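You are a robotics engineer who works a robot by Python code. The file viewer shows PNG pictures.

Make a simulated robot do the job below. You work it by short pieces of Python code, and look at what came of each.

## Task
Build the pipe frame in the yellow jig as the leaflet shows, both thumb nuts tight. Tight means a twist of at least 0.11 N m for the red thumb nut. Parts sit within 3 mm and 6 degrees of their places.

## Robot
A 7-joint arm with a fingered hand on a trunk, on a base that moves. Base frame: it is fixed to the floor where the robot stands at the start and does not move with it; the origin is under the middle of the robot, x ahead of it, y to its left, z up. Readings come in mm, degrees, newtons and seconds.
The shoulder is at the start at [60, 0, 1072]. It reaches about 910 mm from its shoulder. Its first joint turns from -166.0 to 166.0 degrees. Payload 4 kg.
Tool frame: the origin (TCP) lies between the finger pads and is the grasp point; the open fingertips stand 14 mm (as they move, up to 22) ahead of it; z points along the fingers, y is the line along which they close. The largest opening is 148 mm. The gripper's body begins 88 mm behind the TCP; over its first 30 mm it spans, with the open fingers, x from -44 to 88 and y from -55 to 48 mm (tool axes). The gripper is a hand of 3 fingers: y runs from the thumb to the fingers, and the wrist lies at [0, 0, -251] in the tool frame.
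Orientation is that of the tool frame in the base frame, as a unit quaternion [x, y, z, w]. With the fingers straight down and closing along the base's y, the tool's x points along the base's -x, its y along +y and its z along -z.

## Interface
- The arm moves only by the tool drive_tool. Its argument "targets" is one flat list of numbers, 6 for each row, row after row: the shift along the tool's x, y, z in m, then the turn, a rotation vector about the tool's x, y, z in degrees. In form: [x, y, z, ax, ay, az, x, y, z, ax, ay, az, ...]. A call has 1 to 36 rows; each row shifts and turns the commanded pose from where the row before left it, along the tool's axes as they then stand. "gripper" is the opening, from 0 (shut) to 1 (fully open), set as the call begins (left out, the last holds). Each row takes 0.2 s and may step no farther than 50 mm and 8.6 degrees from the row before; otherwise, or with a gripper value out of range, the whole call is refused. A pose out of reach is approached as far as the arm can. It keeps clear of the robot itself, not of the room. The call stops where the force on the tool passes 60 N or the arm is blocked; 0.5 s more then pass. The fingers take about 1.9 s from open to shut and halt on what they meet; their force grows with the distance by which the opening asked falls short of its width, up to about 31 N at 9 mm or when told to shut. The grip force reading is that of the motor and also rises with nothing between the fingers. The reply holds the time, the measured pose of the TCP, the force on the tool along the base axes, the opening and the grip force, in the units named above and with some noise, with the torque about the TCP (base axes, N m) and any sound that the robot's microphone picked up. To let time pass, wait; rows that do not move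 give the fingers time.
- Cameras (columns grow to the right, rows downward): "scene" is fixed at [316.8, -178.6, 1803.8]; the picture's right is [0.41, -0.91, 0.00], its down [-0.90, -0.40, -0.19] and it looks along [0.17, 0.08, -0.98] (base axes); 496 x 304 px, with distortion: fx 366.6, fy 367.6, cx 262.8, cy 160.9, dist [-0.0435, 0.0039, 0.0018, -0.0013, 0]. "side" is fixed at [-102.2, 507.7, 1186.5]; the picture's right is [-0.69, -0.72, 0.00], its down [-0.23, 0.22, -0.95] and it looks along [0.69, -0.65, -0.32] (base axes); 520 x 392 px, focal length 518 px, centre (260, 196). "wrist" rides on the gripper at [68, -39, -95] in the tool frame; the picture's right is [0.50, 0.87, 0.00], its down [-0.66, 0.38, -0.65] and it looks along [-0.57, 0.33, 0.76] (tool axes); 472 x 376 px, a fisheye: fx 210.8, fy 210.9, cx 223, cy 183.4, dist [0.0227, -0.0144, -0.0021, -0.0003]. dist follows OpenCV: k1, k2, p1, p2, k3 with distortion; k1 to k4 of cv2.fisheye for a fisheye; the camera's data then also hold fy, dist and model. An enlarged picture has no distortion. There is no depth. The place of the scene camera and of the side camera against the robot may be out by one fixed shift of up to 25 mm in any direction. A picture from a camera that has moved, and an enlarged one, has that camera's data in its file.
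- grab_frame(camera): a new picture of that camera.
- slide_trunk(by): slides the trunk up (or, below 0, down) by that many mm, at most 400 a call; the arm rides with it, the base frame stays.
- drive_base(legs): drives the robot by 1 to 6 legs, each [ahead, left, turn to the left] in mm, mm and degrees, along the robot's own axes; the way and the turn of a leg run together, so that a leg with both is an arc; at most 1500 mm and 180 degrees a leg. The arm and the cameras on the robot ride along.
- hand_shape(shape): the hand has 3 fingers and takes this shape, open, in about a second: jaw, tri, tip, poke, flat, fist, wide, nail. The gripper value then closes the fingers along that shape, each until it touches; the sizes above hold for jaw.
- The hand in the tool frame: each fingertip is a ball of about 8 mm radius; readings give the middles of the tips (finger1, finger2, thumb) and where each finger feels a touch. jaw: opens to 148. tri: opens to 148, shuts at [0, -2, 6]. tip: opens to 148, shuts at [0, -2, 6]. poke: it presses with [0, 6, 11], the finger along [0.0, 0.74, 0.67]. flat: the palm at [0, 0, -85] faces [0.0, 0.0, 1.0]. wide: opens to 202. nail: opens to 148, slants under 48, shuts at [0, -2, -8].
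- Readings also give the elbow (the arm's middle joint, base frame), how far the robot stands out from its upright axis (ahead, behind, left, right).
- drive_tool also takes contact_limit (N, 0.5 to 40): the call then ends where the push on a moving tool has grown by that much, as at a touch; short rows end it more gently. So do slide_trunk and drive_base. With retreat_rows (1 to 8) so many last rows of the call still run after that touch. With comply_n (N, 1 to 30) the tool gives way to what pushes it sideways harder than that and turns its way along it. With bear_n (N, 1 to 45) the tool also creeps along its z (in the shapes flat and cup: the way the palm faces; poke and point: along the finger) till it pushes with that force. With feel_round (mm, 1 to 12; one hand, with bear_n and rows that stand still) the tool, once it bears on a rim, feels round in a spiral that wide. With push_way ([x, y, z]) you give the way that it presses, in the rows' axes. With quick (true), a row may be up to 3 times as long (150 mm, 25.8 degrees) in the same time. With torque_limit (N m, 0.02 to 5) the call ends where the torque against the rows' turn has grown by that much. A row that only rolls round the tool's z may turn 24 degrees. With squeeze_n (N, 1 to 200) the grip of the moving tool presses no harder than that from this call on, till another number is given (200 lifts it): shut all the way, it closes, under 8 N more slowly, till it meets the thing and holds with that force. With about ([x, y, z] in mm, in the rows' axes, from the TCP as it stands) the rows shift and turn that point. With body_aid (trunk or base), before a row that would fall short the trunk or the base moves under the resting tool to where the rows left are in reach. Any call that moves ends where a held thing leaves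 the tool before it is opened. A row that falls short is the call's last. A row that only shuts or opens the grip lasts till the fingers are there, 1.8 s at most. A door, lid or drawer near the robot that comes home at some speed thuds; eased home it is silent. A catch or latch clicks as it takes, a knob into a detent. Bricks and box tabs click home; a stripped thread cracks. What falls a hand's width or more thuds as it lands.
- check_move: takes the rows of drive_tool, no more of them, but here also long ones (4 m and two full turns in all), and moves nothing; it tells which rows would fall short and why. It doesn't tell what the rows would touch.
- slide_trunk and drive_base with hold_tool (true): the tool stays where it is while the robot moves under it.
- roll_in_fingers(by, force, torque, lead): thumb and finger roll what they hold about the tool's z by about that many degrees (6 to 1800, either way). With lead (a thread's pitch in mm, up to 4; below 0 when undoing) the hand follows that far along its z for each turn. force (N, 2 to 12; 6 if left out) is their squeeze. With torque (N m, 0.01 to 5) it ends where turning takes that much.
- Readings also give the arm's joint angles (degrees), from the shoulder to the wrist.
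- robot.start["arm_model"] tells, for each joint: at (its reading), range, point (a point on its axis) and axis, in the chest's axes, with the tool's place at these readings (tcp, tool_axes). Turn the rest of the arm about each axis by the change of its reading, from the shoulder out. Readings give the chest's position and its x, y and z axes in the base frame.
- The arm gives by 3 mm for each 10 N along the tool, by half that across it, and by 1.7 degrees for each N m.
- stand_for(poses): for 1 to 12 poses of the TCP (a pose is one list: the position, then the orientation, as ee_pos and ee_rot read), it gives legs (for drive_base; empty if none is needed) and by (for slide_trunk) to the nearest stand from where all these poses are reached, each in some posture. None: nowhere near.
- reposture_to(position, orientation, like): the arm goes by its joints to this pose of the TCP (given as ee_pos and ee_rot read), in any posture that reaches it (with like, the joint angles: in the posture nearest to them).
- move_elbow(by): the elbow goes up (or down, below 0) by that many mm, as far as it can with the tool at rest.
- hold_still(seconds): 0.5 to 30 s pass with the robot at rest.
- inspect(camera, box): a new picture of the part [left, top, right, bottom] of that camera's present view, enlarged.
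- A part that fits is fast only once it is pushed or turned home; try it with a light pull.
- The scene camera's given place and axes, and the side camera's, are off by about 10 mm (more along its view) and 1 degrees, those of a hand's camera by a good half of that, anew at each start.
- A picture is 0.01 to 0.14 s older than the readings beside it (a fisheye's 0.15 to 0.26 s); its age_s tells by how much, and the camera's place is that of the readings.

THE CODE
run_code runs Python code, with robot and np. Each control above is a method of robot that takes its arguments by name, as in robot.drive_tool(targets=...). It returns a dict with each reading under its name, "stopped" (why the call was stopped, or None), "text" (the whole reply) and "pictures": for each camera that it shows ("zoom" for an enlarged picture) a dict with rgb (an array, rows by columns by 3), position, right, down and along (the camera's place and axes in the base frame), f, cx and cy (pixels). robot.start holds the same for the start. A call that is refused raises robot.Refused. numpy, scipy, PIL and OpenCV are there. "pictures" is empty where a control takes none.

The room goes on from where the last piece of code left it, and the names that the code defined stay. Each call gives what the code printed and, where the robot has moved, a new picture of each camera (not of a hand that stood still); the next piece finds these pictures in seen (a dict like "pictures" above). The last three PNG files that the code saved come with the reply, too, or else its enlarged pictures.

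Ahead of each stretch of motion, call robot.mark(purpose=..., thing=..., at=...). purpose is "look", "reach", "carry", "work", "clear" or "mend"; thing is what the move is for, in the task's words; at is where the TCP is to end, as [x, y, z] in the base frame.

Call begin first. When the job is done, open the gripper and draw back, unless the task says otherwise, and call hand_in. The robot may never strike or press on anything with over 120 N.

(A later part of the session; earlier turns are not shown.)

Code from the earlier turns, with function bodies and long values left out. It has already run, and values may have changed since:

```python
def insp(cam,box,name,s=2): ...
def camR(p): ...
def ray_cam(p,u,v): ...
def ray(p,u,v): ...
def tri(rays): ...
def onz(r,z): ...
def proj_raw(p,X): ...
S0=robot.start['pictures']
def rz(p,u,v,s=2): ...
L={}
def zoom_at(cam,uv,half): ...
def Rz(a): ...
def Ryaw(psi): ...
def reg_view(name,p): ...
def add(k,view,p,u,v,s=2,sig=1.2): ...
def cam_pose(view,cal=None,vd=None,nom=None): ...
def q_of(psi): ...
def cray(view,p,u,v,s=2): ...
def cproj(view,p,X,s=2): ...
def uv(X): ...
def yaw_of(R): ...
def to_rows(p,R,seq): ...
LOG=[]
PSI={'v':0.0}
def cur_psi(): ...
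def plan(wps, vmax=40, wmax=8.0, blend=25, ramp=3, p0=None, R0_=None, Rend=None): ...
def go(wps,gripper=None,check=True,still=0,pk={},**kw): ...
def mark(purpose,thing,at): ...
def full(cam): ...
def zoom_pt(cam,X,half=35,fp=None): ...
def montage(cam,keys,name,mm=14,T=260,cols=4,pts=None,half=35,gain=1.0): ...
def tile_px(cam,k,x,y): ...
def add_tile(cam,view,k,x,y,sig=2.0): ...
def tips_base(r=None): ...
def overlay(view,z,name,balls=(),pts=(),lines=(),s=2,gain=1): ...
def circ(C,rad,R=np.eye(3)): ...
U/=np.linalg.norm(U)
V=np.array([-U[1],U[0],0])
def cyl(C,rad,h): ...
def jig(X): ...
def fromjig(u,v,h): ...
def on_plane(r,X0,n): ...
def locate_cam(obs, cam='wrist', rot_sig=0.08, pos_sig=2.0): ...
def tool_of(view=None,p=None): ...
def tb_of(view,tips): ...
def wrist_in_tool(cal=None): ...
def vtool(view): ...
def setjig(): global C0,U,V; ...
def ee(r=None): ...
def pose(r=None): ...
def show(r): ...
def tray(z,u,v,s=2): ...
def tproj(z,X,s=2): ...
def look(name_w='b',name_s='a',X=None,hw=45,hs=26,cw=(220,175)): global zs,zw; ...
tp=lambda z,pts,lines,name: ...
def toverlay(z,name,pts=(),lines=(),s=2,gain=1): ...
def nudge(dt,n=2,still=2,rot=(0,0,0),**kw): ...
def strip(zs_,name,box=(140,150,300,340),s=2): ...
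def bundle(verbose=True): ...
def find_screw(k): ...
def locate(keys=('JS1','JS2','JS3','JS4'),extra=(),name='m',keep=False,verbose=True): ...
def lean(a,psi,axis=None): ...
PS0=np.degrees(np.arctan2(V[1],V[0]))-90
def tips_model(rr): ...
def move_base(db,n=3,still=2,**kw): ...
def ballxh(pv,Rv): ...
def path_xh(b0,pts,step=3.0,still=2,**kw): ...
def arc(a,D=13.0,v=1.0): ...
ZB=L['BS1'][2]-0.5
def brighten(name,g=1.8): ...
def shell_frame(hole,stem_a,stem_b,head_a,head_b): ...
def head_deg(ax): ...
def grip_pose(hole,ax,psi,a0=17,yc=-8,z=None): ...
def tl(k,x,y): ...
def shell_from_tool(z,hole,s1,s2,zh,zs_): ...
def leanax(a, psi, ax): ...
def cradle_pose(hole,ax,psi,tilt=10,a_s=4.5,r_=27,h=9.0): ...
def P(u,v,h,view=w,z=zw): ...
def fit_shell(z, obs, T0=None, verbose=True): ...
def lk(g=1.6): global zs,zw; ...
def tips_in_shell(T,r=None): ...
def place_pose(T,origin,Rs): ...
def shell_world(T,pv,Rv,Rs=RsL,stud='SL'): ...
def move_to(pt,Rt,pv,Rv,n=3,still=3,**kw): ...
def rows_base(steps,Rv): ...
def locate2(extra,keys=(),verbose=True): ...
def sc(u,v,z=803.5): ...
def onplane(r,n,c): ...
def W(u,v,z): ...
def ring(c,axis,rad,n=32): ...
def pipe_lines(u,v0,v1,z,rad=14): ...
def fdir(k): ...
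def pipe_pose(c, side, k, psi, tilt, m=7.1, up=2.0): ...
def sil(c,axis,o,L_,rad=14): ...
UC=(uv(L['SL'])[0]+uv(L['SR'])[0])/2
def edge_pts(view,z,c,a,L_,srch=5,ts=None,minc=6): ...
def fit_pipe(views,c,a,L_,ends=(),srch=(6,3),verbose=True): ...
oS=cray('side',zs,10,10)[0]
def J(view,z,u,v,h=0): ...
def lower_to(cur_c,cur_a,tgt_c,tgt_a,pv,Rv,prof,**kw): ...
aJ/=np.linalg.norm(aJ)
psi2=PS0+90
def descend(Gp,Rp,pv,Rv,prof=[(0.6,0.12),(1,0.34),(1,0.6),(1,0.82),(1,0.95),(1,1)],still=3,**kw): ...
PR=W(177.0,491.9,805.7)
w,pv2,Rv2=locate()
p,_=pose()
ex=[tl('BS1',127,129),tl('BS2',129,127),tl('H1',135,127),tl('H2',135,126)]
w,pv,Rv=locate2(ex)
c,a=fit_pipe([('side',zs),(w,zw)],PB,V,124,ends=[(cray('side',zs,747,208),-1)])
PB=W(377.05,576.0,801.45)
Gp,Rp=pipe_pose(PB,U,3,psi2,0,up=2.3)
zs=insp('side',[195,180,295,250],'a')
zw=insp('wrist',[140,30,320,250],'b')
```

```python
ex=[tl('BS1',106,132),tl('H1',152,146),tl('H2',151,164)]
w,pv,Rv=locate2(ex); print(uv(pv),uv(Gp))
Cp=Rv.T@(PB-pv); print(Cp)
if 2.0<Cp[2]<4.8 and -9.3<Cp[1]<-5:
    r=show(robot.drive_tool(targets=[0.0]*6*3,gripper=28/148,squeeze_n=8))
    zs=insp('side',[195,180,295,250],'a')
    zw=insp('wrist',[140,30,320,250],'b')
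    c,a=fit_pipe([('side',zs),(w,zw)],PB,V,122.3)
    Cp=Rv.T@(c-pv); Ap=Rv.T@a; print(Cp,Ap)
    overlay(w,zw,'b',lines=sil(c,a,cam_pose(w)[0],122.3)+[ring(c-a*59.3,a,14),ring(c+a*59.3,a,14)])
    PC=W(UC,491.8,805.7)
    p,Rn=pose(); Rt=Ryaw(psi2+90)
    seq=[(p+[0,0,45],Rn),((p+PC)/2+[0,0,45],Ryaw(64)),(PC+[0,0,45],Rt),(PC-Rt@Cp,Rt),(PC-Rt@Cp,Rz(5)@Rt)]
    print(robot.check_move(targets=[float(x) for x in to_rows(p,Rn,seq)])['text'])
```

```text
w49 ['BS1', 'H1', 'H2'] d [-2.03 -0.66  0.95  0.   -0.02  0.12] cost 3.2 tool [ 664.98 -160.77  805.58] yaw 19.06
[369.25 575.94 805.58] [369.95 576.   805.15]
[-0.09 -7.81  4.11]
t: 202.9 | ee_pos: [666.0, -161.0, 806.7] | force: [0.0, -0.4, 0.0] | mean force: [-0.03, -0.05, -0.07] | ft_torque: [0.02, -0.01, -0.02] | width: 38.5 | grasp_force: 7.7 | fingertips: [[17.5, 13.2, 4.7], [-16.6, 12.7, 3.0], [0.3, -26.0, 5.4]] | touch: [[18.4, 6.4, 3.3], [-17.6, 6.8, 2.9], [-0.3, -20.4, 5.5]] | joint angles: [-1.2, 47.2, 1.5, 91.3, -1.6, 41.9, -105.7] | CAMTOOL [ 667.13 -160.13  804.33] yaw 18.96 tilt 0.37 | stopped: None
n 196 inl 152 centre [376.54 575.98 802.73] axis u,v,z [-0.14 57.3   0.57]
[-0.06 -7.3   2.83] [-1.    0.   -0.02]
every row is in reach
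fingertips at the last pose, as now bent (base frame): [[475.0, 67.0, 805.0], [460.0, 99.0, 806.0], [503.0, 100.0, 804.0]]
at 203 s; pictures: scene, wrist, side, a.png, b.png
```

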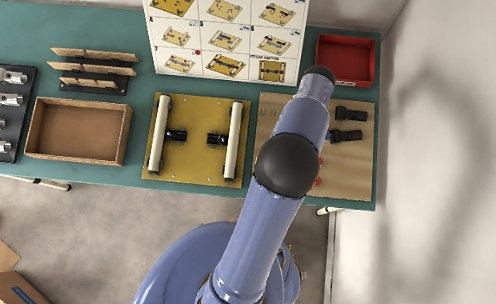

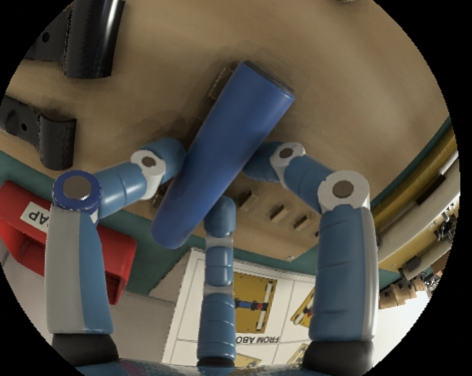

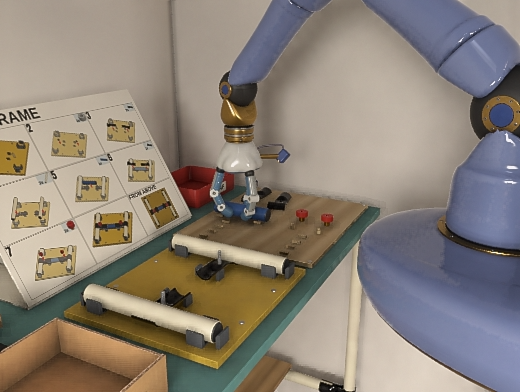

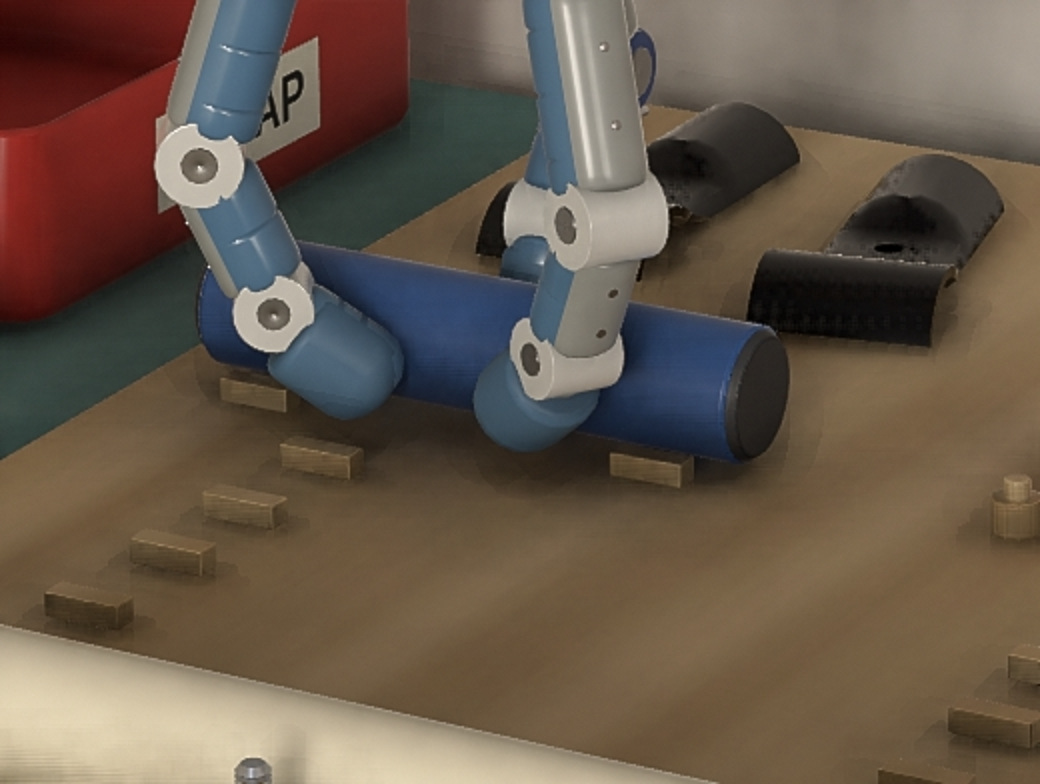

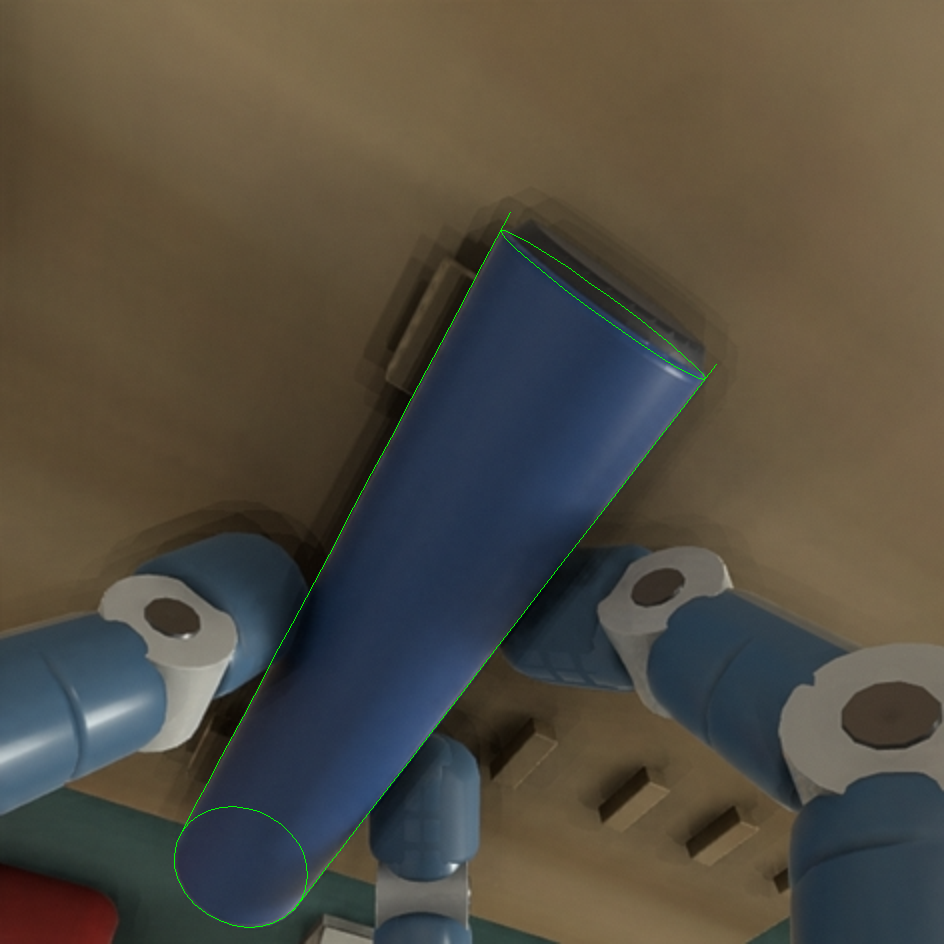

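```python
ph=PC+[0,0,22]-Rt@Cp
p,_=pose(); PSI['v']=19
mark('carry','blue pipe',ph)
r=go([(np.r_[p[:2],850],psi2+3),(np.r_[ph[:2],850],psi2+90),(ph,psi2+90)],still=3,pk=dict(vmax=28,wmax=7.5,blend=18,ramp=4))
zs=insp('side',[135,225,255,315],'a')
zw=insp('wrist',[140,30,320,250],'b')
montage('wrist',['JS1','JS2','JS3','JS4','SL','SR'],'m',mm=12);
```

```text
20 rows
t: 207.0 | ee_pos: [480.3, 90.4, 830.3] | force: [-0.5, 0.8, -1.3] | mean force: [-0.02, 0.37, -1.01] | ft_torque: [0.0, -0.01, -0.01] | width: 36.6 | grasp_force: 7.7 | fingertips: [[17.3, 12.1, 4.0], [-16.2, 12.0, 4.1], [-0.9, -26.4, 5.9]] | touch: [[17.1, 5.8, 3.6], [-15.2, 6.3, 3.7], [0.0, -20.8, 5.5]] | joint angles: [-21.3, 35.7, 22.8, 113.5, -23.5, 35.2, -139.6] | CAMTOOL [479.98  91.41 829.01] yaw 109.26 tilt 0.19 | stopped: None
at 207 s; pictures: scene, wrist, side, a.png, b.png, m.png
```

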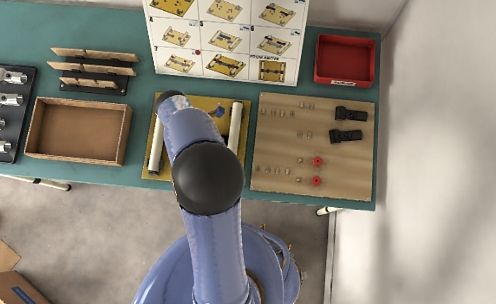

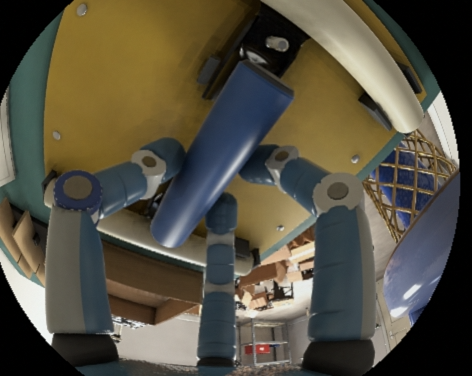

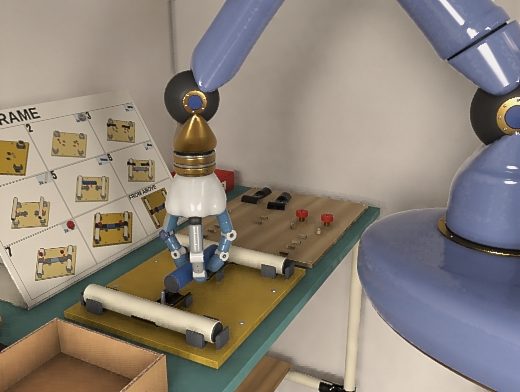

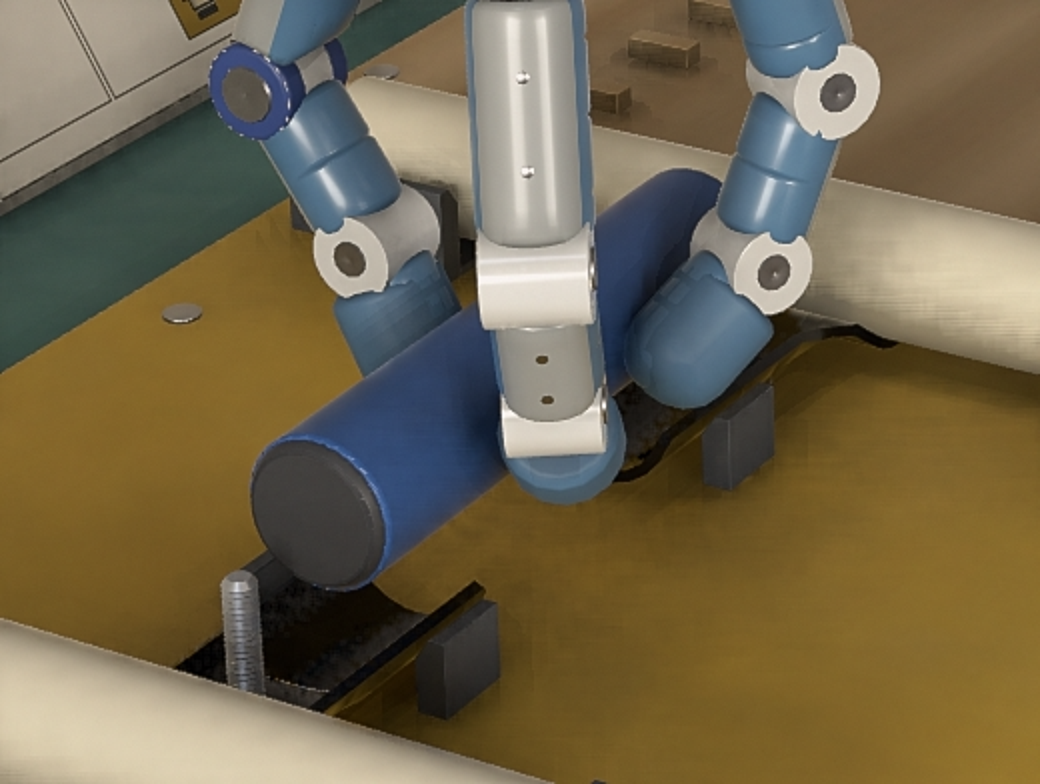

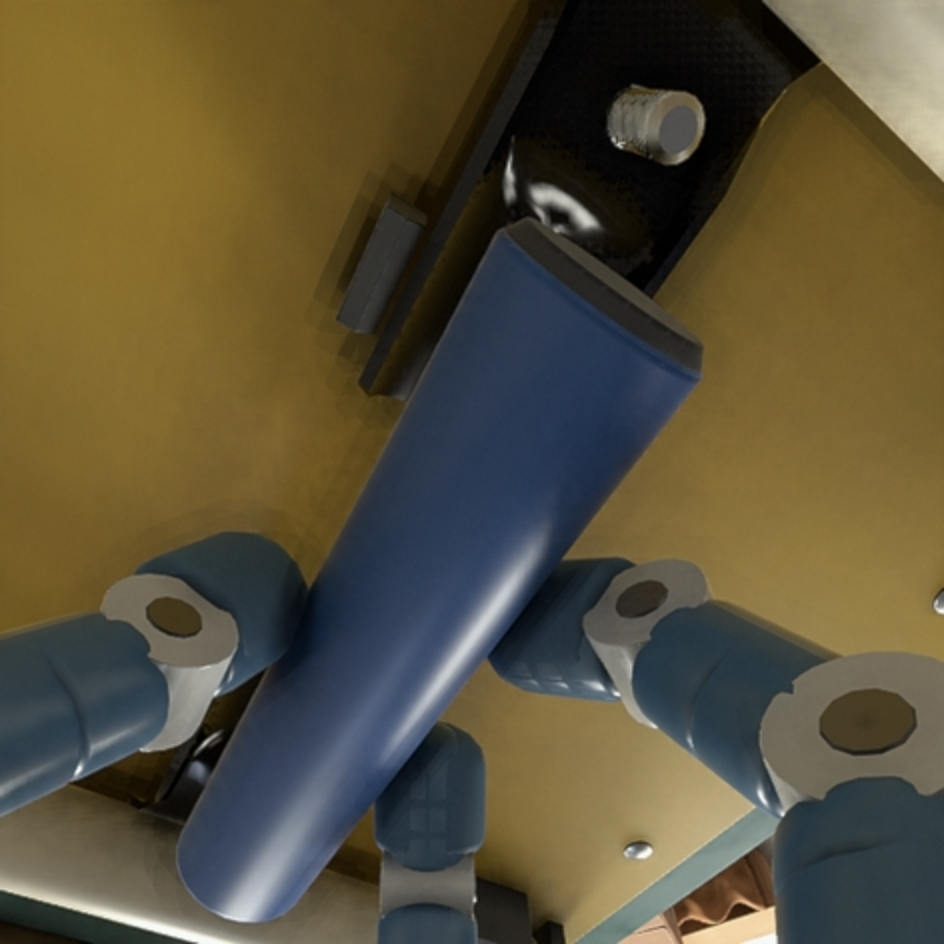

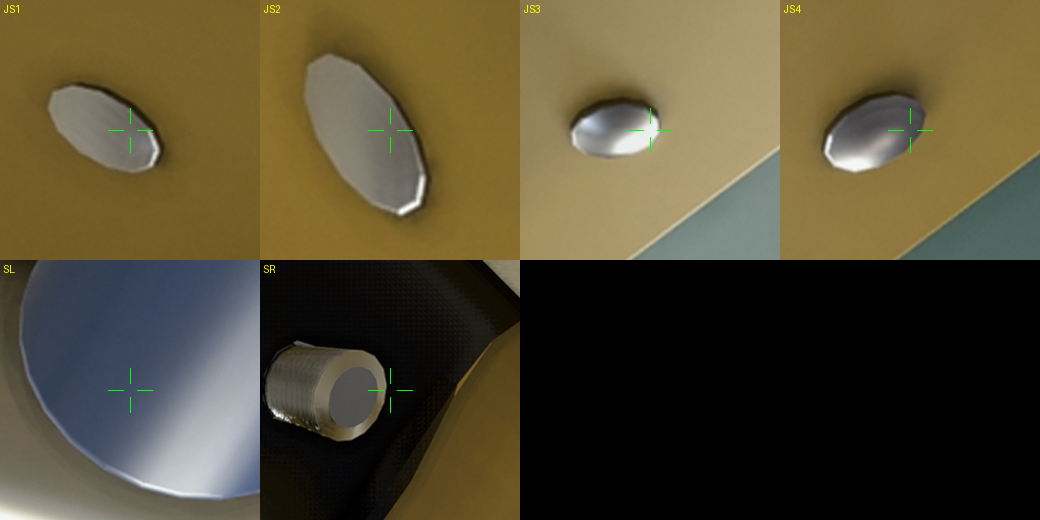

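```python
ex=[tl('JS1',104,129),tl('JS2',105,135),tl('JS3',96,131),tl('JS4',96,134),tl('SR',94,137)]
w,pv,Rv=locate2(ex)
c,a=fit_pipe([('side',zs),(w,zw)],pv+Rv@Cp,Rv@Ap,122.3,ends=[(cray('side',zs,315,517),1)])
print(uv(pv+Rv@Cp),uv(PC))
overlay(w,zw,'b',lines=sil(c,a,cam_pose(w)[0],122.3)+[ring(c-a*59.3,a,14),ring(c+a*59.3,a,14),ring(c-a*61.1,a,12.5)])
overlay('side',zs,'a',lines=sil(c,a,oS,122.3)+[ring(c+a*61.15,a,12.5),ring(c-a*59.3,a,14)])
```

```text
w50 ['JS1', 'JS2', 'JS3', 'JS4', 'SR'] d [-1.59 -2.42  0.31  0.01  0.02  0.13] cost 4.1 tool [478.4   89.04 829.34] yaw 109.35
n 194 inl 171 centre [ 72.51 488.71 826.31] axis u,v,z [-57.3   -0.63   0.29]
[ 72.1  488.53 826.51] [ 71.75 491.8  805.7 ]
at 207 s; pictures: b.png, a.png
```

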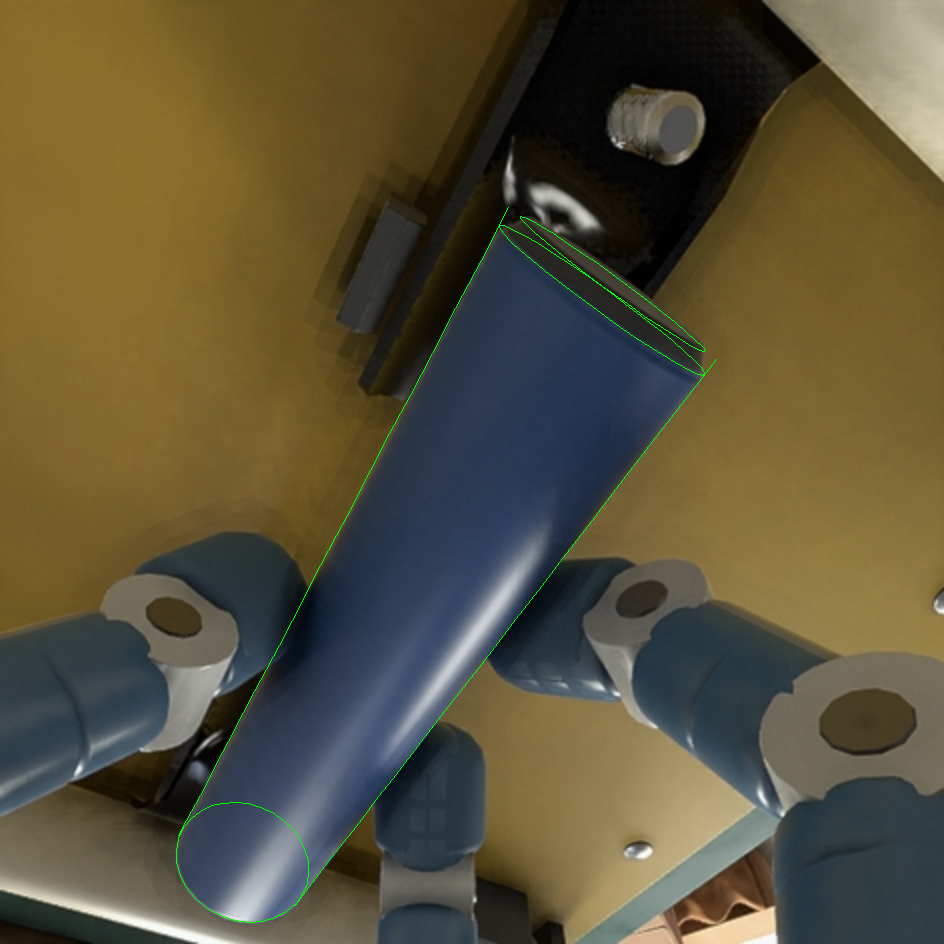

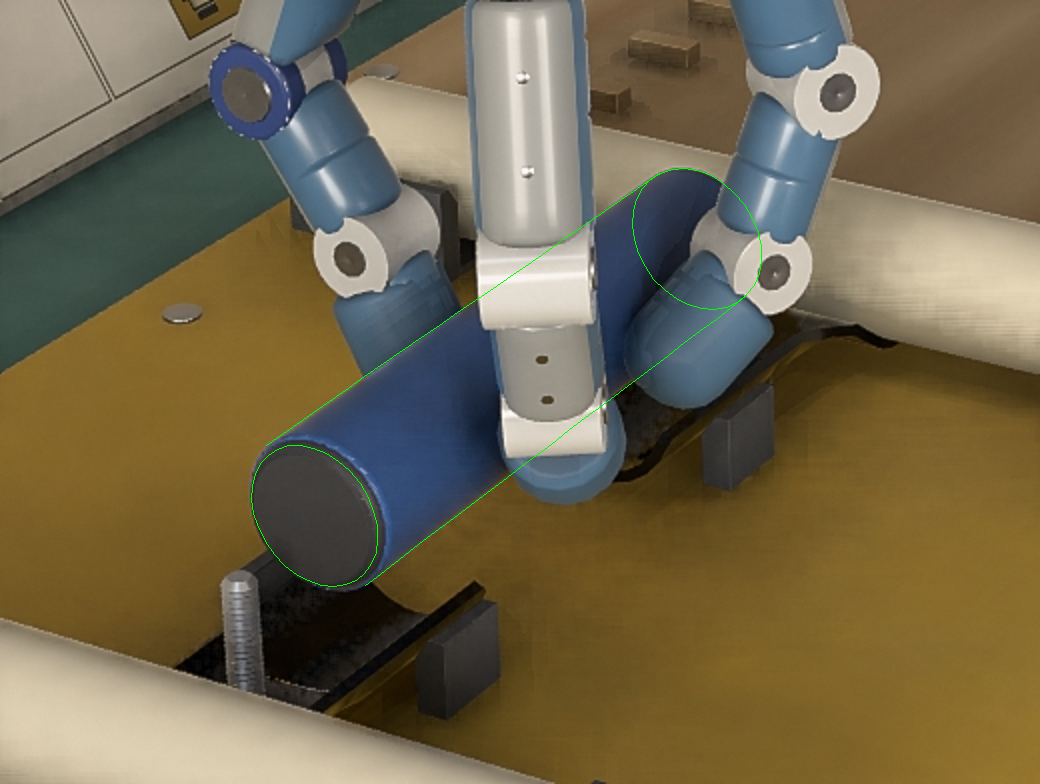

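```python
PC=W(72.0,491.7,805.7)
mark('carry','blue pipe',pv+PC-c)
prof2=[(.5,.05),(1,.16),(1,.34),(1,.54),(1,.72),(1,.86),(1,.95),(1,1)]
r=lower_to(c,a,PC+[0,0,0.3],-U,pv,Rv,prof2,contact_limit=3)
zs=insp('side',[135,225,255,315],'a')
w,pv2,Rv2=locate()
zw=insp('wrist',[140,30,320,250],'b')
c2,a2=fit_pipe([('side',zs),(w,zw)],pv2+Rv2@Rv.T@(c-pv),Rv2@Rv.T@a,122.3)
overlay(w,zw,'b',lines=sil(c2,a2,cam_pose(w)[0],122.3)+[ring(c2-a2*59.3,a2,14),ring(c2+a2*59.3,a2,14),ring(c2-a2*61.1,a2,12.5)],gain=1.5)
```

```text
t: 209.2 | ee_pos: [482.9, 90.2, 811.0] | force: [0.0, -0.3, -0.8] | mean force: [0.65, 0.24, -0.5] | ft_torque: [0.0, 0.01, -0.03] | width: 36.5 | grasp_force: 8.2 | fingertips: [[17.3, 12.1, 4.0], [-16.2, 12.0, 4.1], [-0.9, -26.4, 5.9]] | touch: [[16.7, 5.9, 4.8], [-15.0, 6.5, 4.0], [-0.4, -20.9, 4.7]] | joint angles: [-22.9, 38.5, 21.0, 113.0, -25.4, 33.2, -137.5] | CAMTOOL [481.23  89.55 808.89] yaw 108.70 tilt 0.62 | stopped: None
w51 ['JS1', 'JS2', 'JS3', 'JS4'] d [-0.31 -0.67  1.   -0.01 -0.12  0.02] cost 1.1 tool [480.77  88.7  809.87] yaw 108.79
n 192 inl 160 centre [ 73.7  490.89 806.8 ] axis u,v,z [-57.3    0.45  -0.01]
at 209 s; pictures: scene, wrist, side, a.png, b.png
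```

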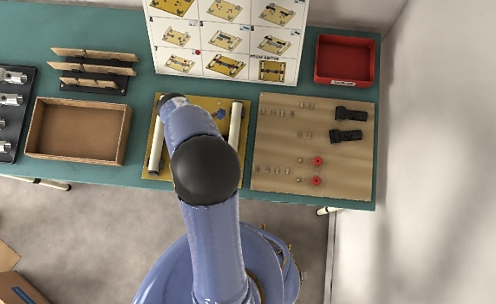

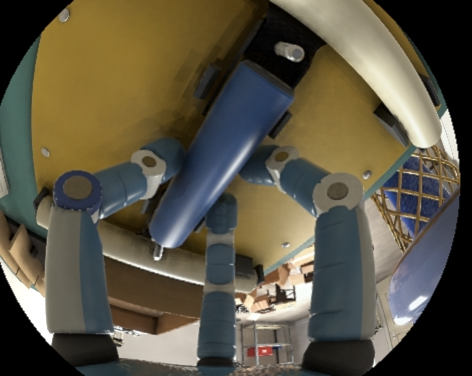

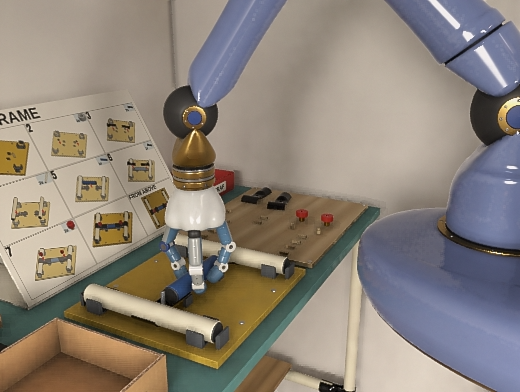

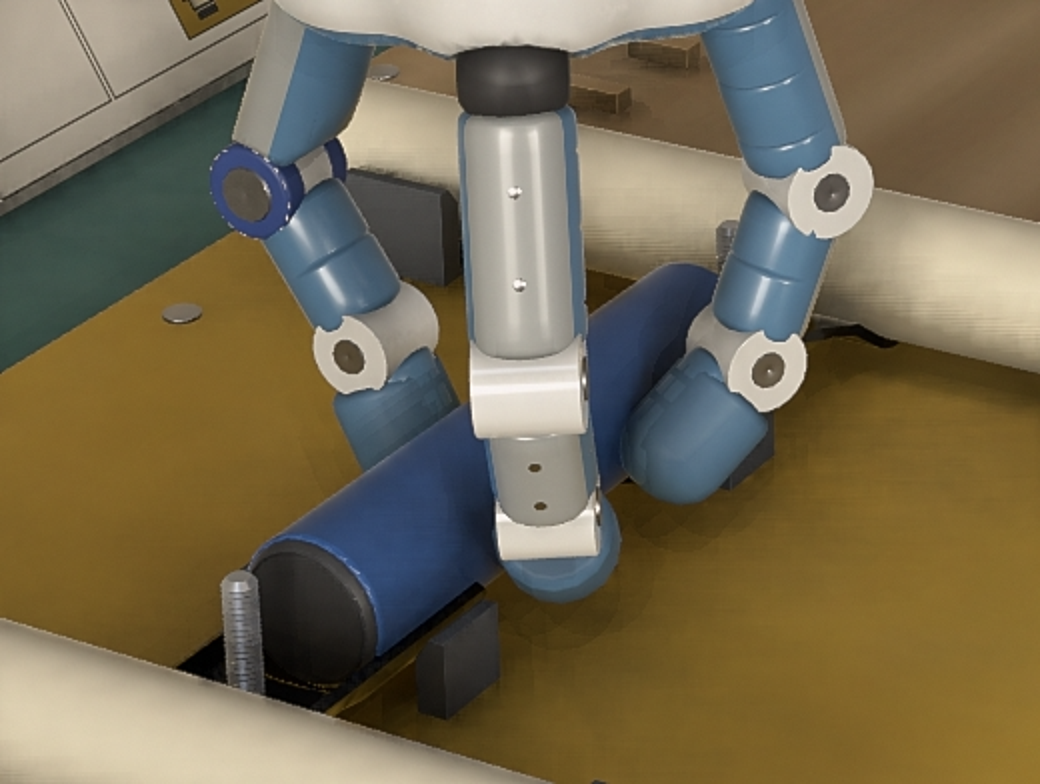

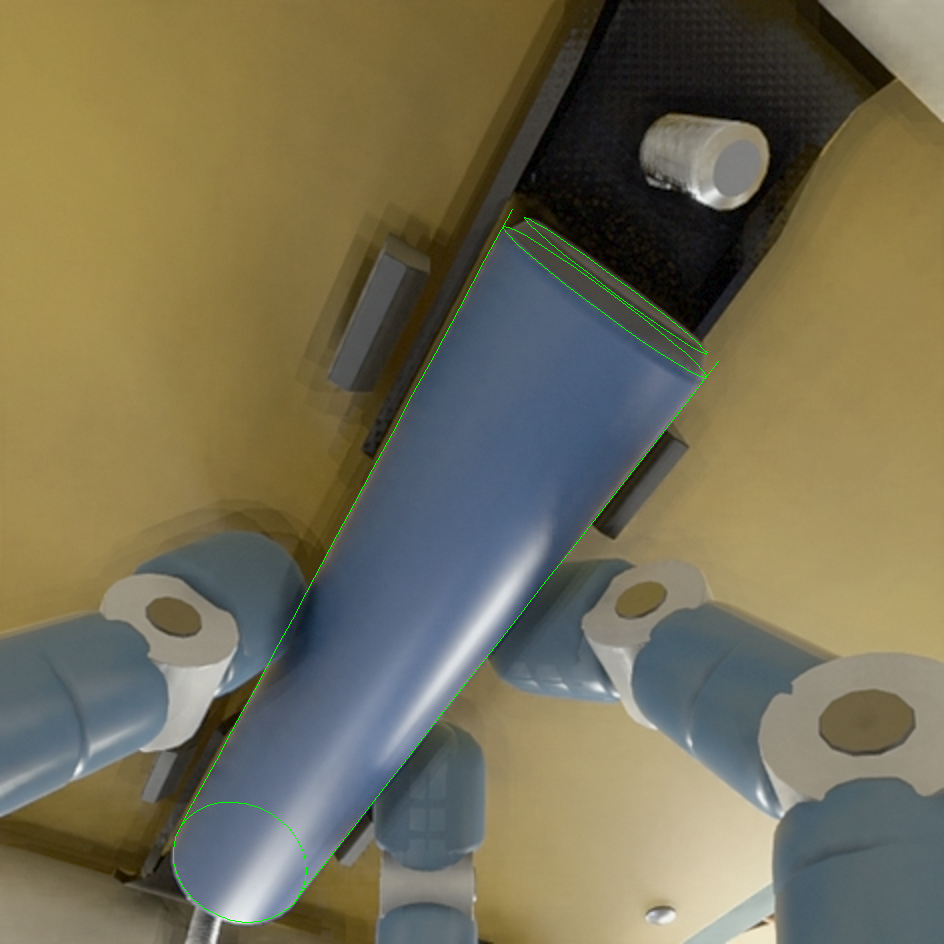

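```python
r=show(robot.drive_tool(targets=rows_base([-1.5*U+0.6*V,[0,0,-0.9],[0,0,0],[0,0,0]],Rv2)))
zs=insp('side',[135,225,255,315],'a')
w,pv3,Rv3=locate()
zw=insp('wrist',[140,30,320,250],'b')
c3,a3=fit_pipe([('side',zs),(w,zw)],pv3+Rv3@Rv2.T@(c2-pv2),Rv3@Rv2.T@a2,122.3)
overlay(w,zw,'b',lines=sil(c3,a3,cam_pose(w)[0],122.3)+[ring(c3-a3*59.3,a3,14),ring(c3+a3*59.3,a3,14),ring(c3-a3*61.1,a3,12.5)],gain=1.5)
```

```text
t: 210.1 | ee_pos: [481.7, 92.6, 808.6] | force: [0.4, -0.2, 0.5] | mean force: [0.21, -0.31, -0.34] | ft_torque: [0.04, -0.01, 0.01] | width: 36.2 | grasp_force: 7.6 | fingertips: [[17.3, 12.1, 4.0], [-16.2, 12.0, 4.1], [-0.9, -26.4, 5.9]] | touch: [[17.6, 6.2, 4.0], [-16.3, 6.2, 3.3], [-0.6, -20.8, 5.4]] | joint angles: [-23.2, 38.8, 20.9, 112.6, -25.4, 33.3, -137.3] | CAMTOOL [479.88  93.21 808.95] yaw 108.71 tilt 0.59 | stopped: None
w52 ['JS1', 'JS2', 'JS3', 'JS4'] d [ 0.83 -1.47 -0.23 -0.07 -0.07  0.05] cost 1.5 tool [480.69  91.57 808.64] yaw 108.79
n 197 inl 184 centre [ 70.97 491.76 805.84] axis u,v,z [-57.3    0.35   0.02]
at 210 s; pictures: scene, wrist, side, a.png, b.png
```

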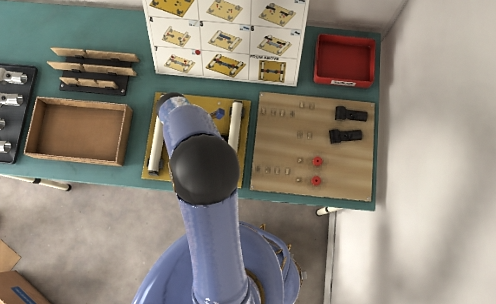

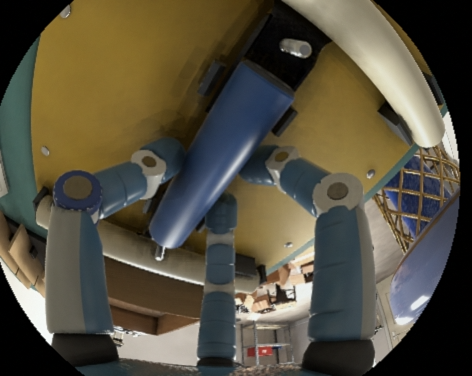

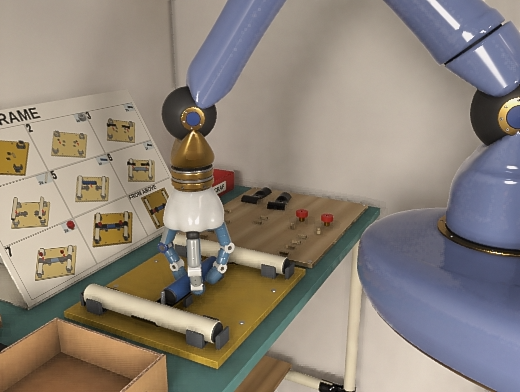

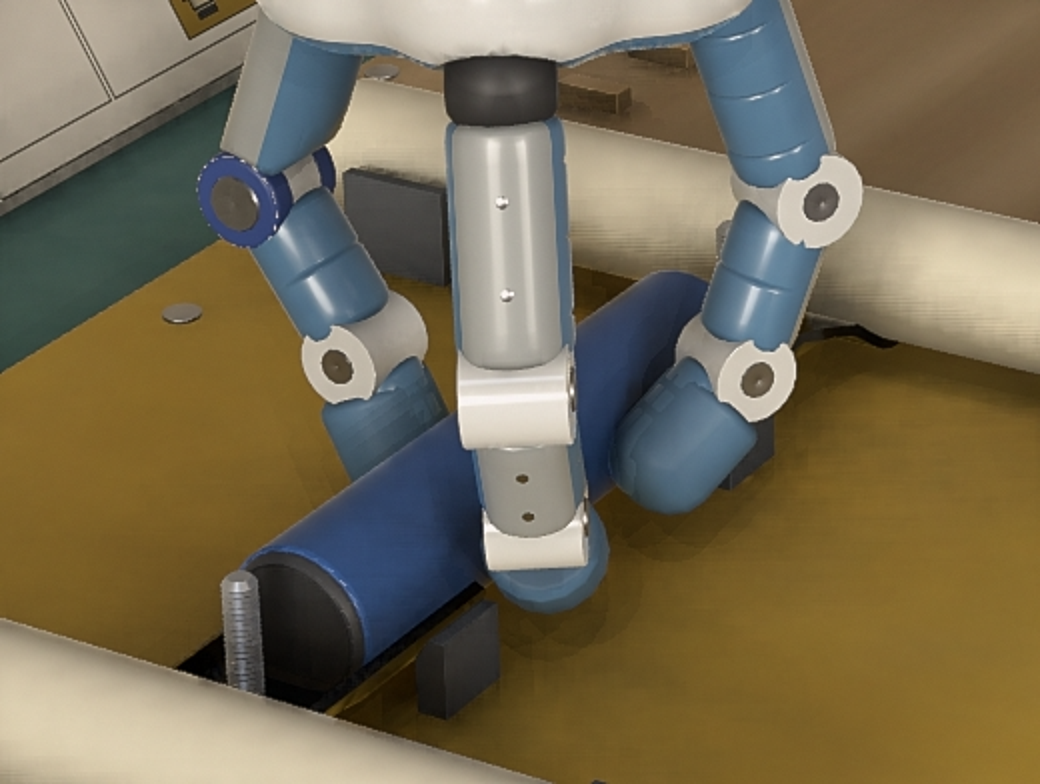

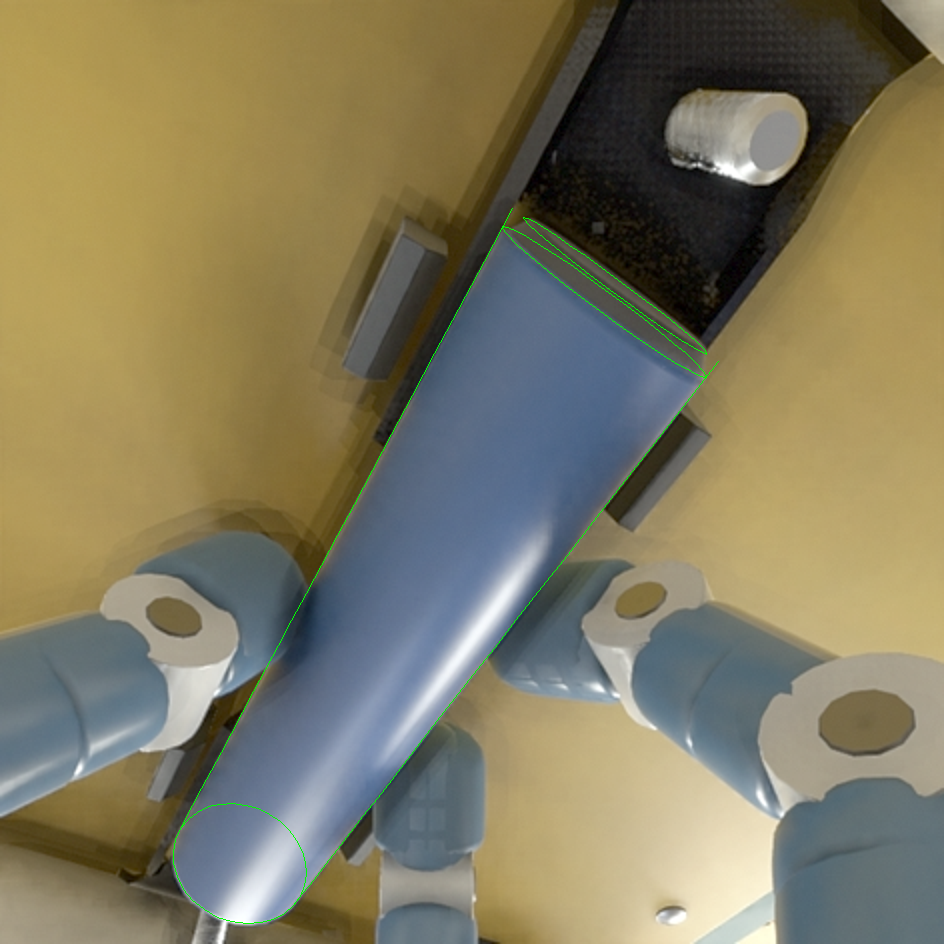

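```python
mark('clear','blue pipe',pv3+[0,0,50])
r=show(robot.drive_tool(targets=[0.0]*6,gripper=47/148))
AX2=np.cos(np.radians(10))*U+np.sin(np.radians(10))*V
GH=np.r_[(L['H2']-24.5*AX2)[:2],ZB+24]; psH=PS0+150+10
p,Rn=pose()
seq=[(p+[0,0,50],Rn),(GH+[0,0,40],Ryaw(psH)),(GH,Ryaw(psH)),(GH-[0,0,25],Ryaw(psH)),(GH-[0,0,25],Ryaw(psH+4))]
print(robot.check_move(targets=[float(x) for x in to_rows(p,Rn,seq)])['text'])
for rr in LOG:
    if 'shape: nail' in rr['text']: print(rr['width'],rr['fingertips'],rr.get('touch'),rr['grasp_force'])
```

```text
t: 211.6 | ee_pos: [481.7, 92.6, 808.7] | force: [0.0, -0.3, 0.0] | mean force: [-0.01, -0.35, 0.19] | ft_torque: [-0.02, 0.01, -0.01] | width: 46.8 | grasp_force: 0.1 | fingertips: [[27.2, 15.2, 6.4], [-26.1, 16.0, 5.0], [-0.7, -30.8, 5.4]] | joint angles: [-23.2, 38.8, 20.9, 112.6, -25.4, 33.3, -137.3] | CAMTOOL [479.77  93.09 809.05] yaw 108.73 tilt 0.60 | stopped: None
every row is in reach
fingertips at the last pose, as now bent (base frame): [[649.0, -296.0, 781.0], [645.0, -243.0, 782.0], [694.0, -266.0, 781.0]]
141.0 [[69.8, 40.8, 6.6], [-69.8, 40.2, 7.2], [0.7, -81.6, 6.5]] None 0.0
26.7 [[18.2, 9.9, -8.0], [-17.9, 9.2, -7.9], [0.6, -21.6, -7.5]] None 0.0
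26.8 [[18.2, 9.9, -8.0], [-17.9, 9.2, -7.9], [0.6, -21.6, -7.5]] None 0.0
26.8 [[18.2, 9.9, -8.0], [-17.9, 9.2, -7.9], [0.6, -21.6, -7.5]] None 0.0
11.2 [[11.3, 6.0, -9.0], [-11.4, 6.1, -8.7], [-0.1, -12.4, -8.7]] [[5.6, 5.2, -5.3], [-6.8, 4.4, -7.7], [-0.8, -7.0, -7.0]] 4.6
10.5 [[11.3, 6.0, -9.0], [-11.4, 6.1, -8.7], [-0.1, -12.4, -8.7]] [[6.0, 4.9, -1.4], [-5.1, 5.9, -2.4], [0.4, -7.1, -2.0]] 5.1
10.4 [[12.0, 5.9, -8.5], [-11.4, 6.1, -8.7], [-0.1, -12.4, -8.7]] [[6.2, 5.3, -1.9], [-5.7, 5.5, -2.4], [-0.5, -6.9, -2.2]] 5.0
10.4 [[12.0, 5.9, -8.5], [-11.4, 6.1, -8.7], [-0.1, -12.4, -8.7]] [[5.6, 6.0, -1.7], [-4.7, 6.1, -2.3], [-1.1, -7.4, -2.0]] 5.2
10.6 [[11.4, 5.7, -9.3], [-11.2, 6.1, -8.3], [-0.2, -12.9, -8.1]] [[5.2, 5.0, -1.6], [-5.4, 5.6, -1.9], [-0.7, -7.6, -2.4]] 4.4
10.6 [[11.4, 5.7, -9.3], [-11.1, 6.1, -10.3], [0.5, -12.3, -9.0]] [[5.8, 4.8, -0.6], [-6.2, 5.1, -1.6], [-1.3, -7.0, -2.6]] 4.8
22.3 [[16.7, 10.0, -8.5], [-17.1, 9.3, -7.8], [0.3, -19.7, -8.1]] None 0.1
22.3 [[16.7, 10.0, -8.5], [-17.1, 9.3, -7.8], [0.3, -19.7, -8.1]] None 0.1
139.7 [[72.1, 40.8, 5.6], [-70.2, 40.4, 5.6], [0.6, -82.8, 5.8]] None 0.1
55.3 [[31.2, 18.2, -3.4], [-31.0, 18.0, -4.5], [0.6, -36.7, -4.8]] None 0.0
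55.0 [[31.4, 18.1, -4.0], [-31.0, 18.0, -4.5], [0.6, -36.7, -4.8]] None 0.0
55.0 [[31.4, 18.1, -4.0], [-31.0, 18.0, -4.5], [0.6, -36.7, -4.8]] None 0.2
33.5 [[15.1, 10.0, -7.5], [-14.5, 8.7, -6.1], [-0.2, -34.9, -5.0]] [[15.7, 3.9, -4.3], [-15.1, 3.3, -4.7], [0.0, -28.5, -4.0]] 0.0
24.2 [[7.9, 5.4, -6.7], [-7.3, 6.0, -6.9], [-0.5, -35.8, -6.6]] [[4.5, 2.4, -3.2], [-3.8, 1.8, -3.2], [-0.2, -30.6, -2.0]] 4.8
26.4 [[7.1, 4.7, -7.8], [-6.1, 5.6, -9.0], [0.0, -33.6, -6.0]] [None, [-3.1, 1.1, -5.2], [0.9, -31.4, 1.5]] 5.2
26.4 [[7.1, 4.7, -7.8], [-6.1, 5.6, -9.0], [0.0, -33.6, -6.0]] [None, [-2.6, 1.3, -5.1], [-0.1, -31.1, 0.5]] 5.3
55.5 [[31.3, 18.4, -3.4], [-30.7, 18.0, -3.6], [0.1, -34.9, -3.4]] None 0.1
55.5 [[31.3, 18.4, -3.4], [-30.7, 18.0, -3.6], [0.1, -36.3, -4.4]] None 0.1
at 212 s; pictures: scene, wrist, side
```

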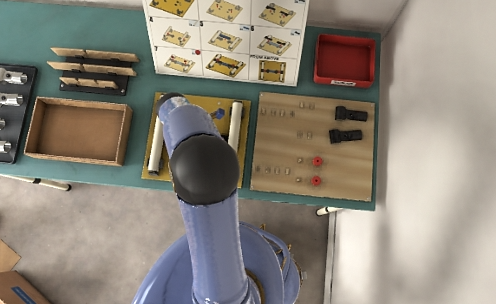

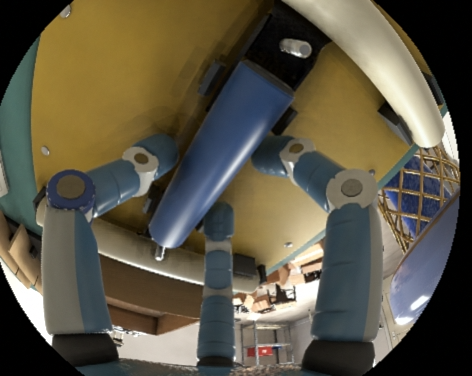

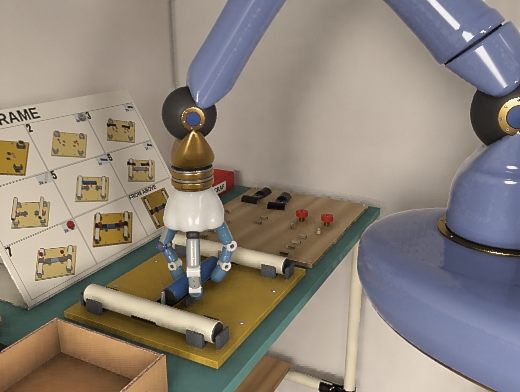

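```python
p,_=pose(); PSI['v']=108.7
r=go([(p-0.8*V+[0,0,8],108.7),(p+[0,0,40]+3*U,108),(p+[0,0,56]+40*U,105)],pk=dict(vmax=30,blend=15,ramp=2))
r=show(robot.hand_shape(shape='nail'))
mark('reach','upper shell',GH)
r=go([(GH+[0,0,40],psH),(GH,psH)],gripper=46/148,still=3,pk=dict(vmax=40,blend=30,ramp=3))
zw=insp('wrist',[130,40,310,220],'b'); brighten('b',1.8)
c=cproj('side',S0['side'],L['H2'],s=1).round().astype(int)
zs=insp('side',[int(c[0]-36),int(c[1]-32),int(c[0]+36),int(c[1]+22)],'a')
montage('wrist',['BS1','BS2','BS3','BS4','N1','N2','H1','H2'],'m',mm=12,gain=1.4);
```

```text
4 rows
t: 212.9 | ee_pos: [494.1, 55.4, 866.7] | force: [-0.5, -0.6, 0.3] | ft_torque: [-0.02, -0.02, -0.01] | width: 46.7 | grasp_force: 0.0 | fingertips: [[26.2, 16.3, 6.7], [-26.3, 16.1, 5.4], [-0.7, -30.8, 5.4]] | joint angles: [-13.4, 30.4, 25.6, 115.1, -19.9, 38.8, -143.7] | CAMTOOL [494.51  56.04 863.55] yaw 105.15 tilt 0.34 | stopped: None
t: 213.8 | ee_pos: [494.3, 55.2, 866.5] | force: [-0.1, 0.2, 0.5] | ft_torque: [0.03, 0.04, 0.01] | width: 142.7 | grasp_force: 0.0 | fingertips: [[70.9, 39.8, 6.9], [-69.8, 41.7, 6.2], [0.5, -80.9, 5.7]] | joint angles: [-13.4, 30.4, 25.5, 115.0, -19.9, 38.8, -143.7] | CAMTOOL [494.79  55.84 863.4 ] yaw 105.16 tilt 0.30 | stopped: None
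15 rows
t: 217.0 | ee_pos: [660.7, -270.4, 815.0] | force: [-0.3, -0.1, 0.0] | mean force: [0.17, 0.2, -0.2] | ft_torque: [0.02, 0.0, -0.02] | width: 47.1 | grasp_force: 0.1 | fingertips: [[25.9, 15.9, -9.1], [-26.4, 16.3, -8.6], [-0.1, -31.4, -8.2]] | joint angles: [31.5, 50.8, 31.5, 91.5, -33.9, 47.4, -165.0] | CAMTOOL [ 659.28 -270.78  813.03] yaw 89.01 tilt 0.35 | stopped: None
at 217 s; pictures: scene, wrist, side, b.png, a.png, m.png
```

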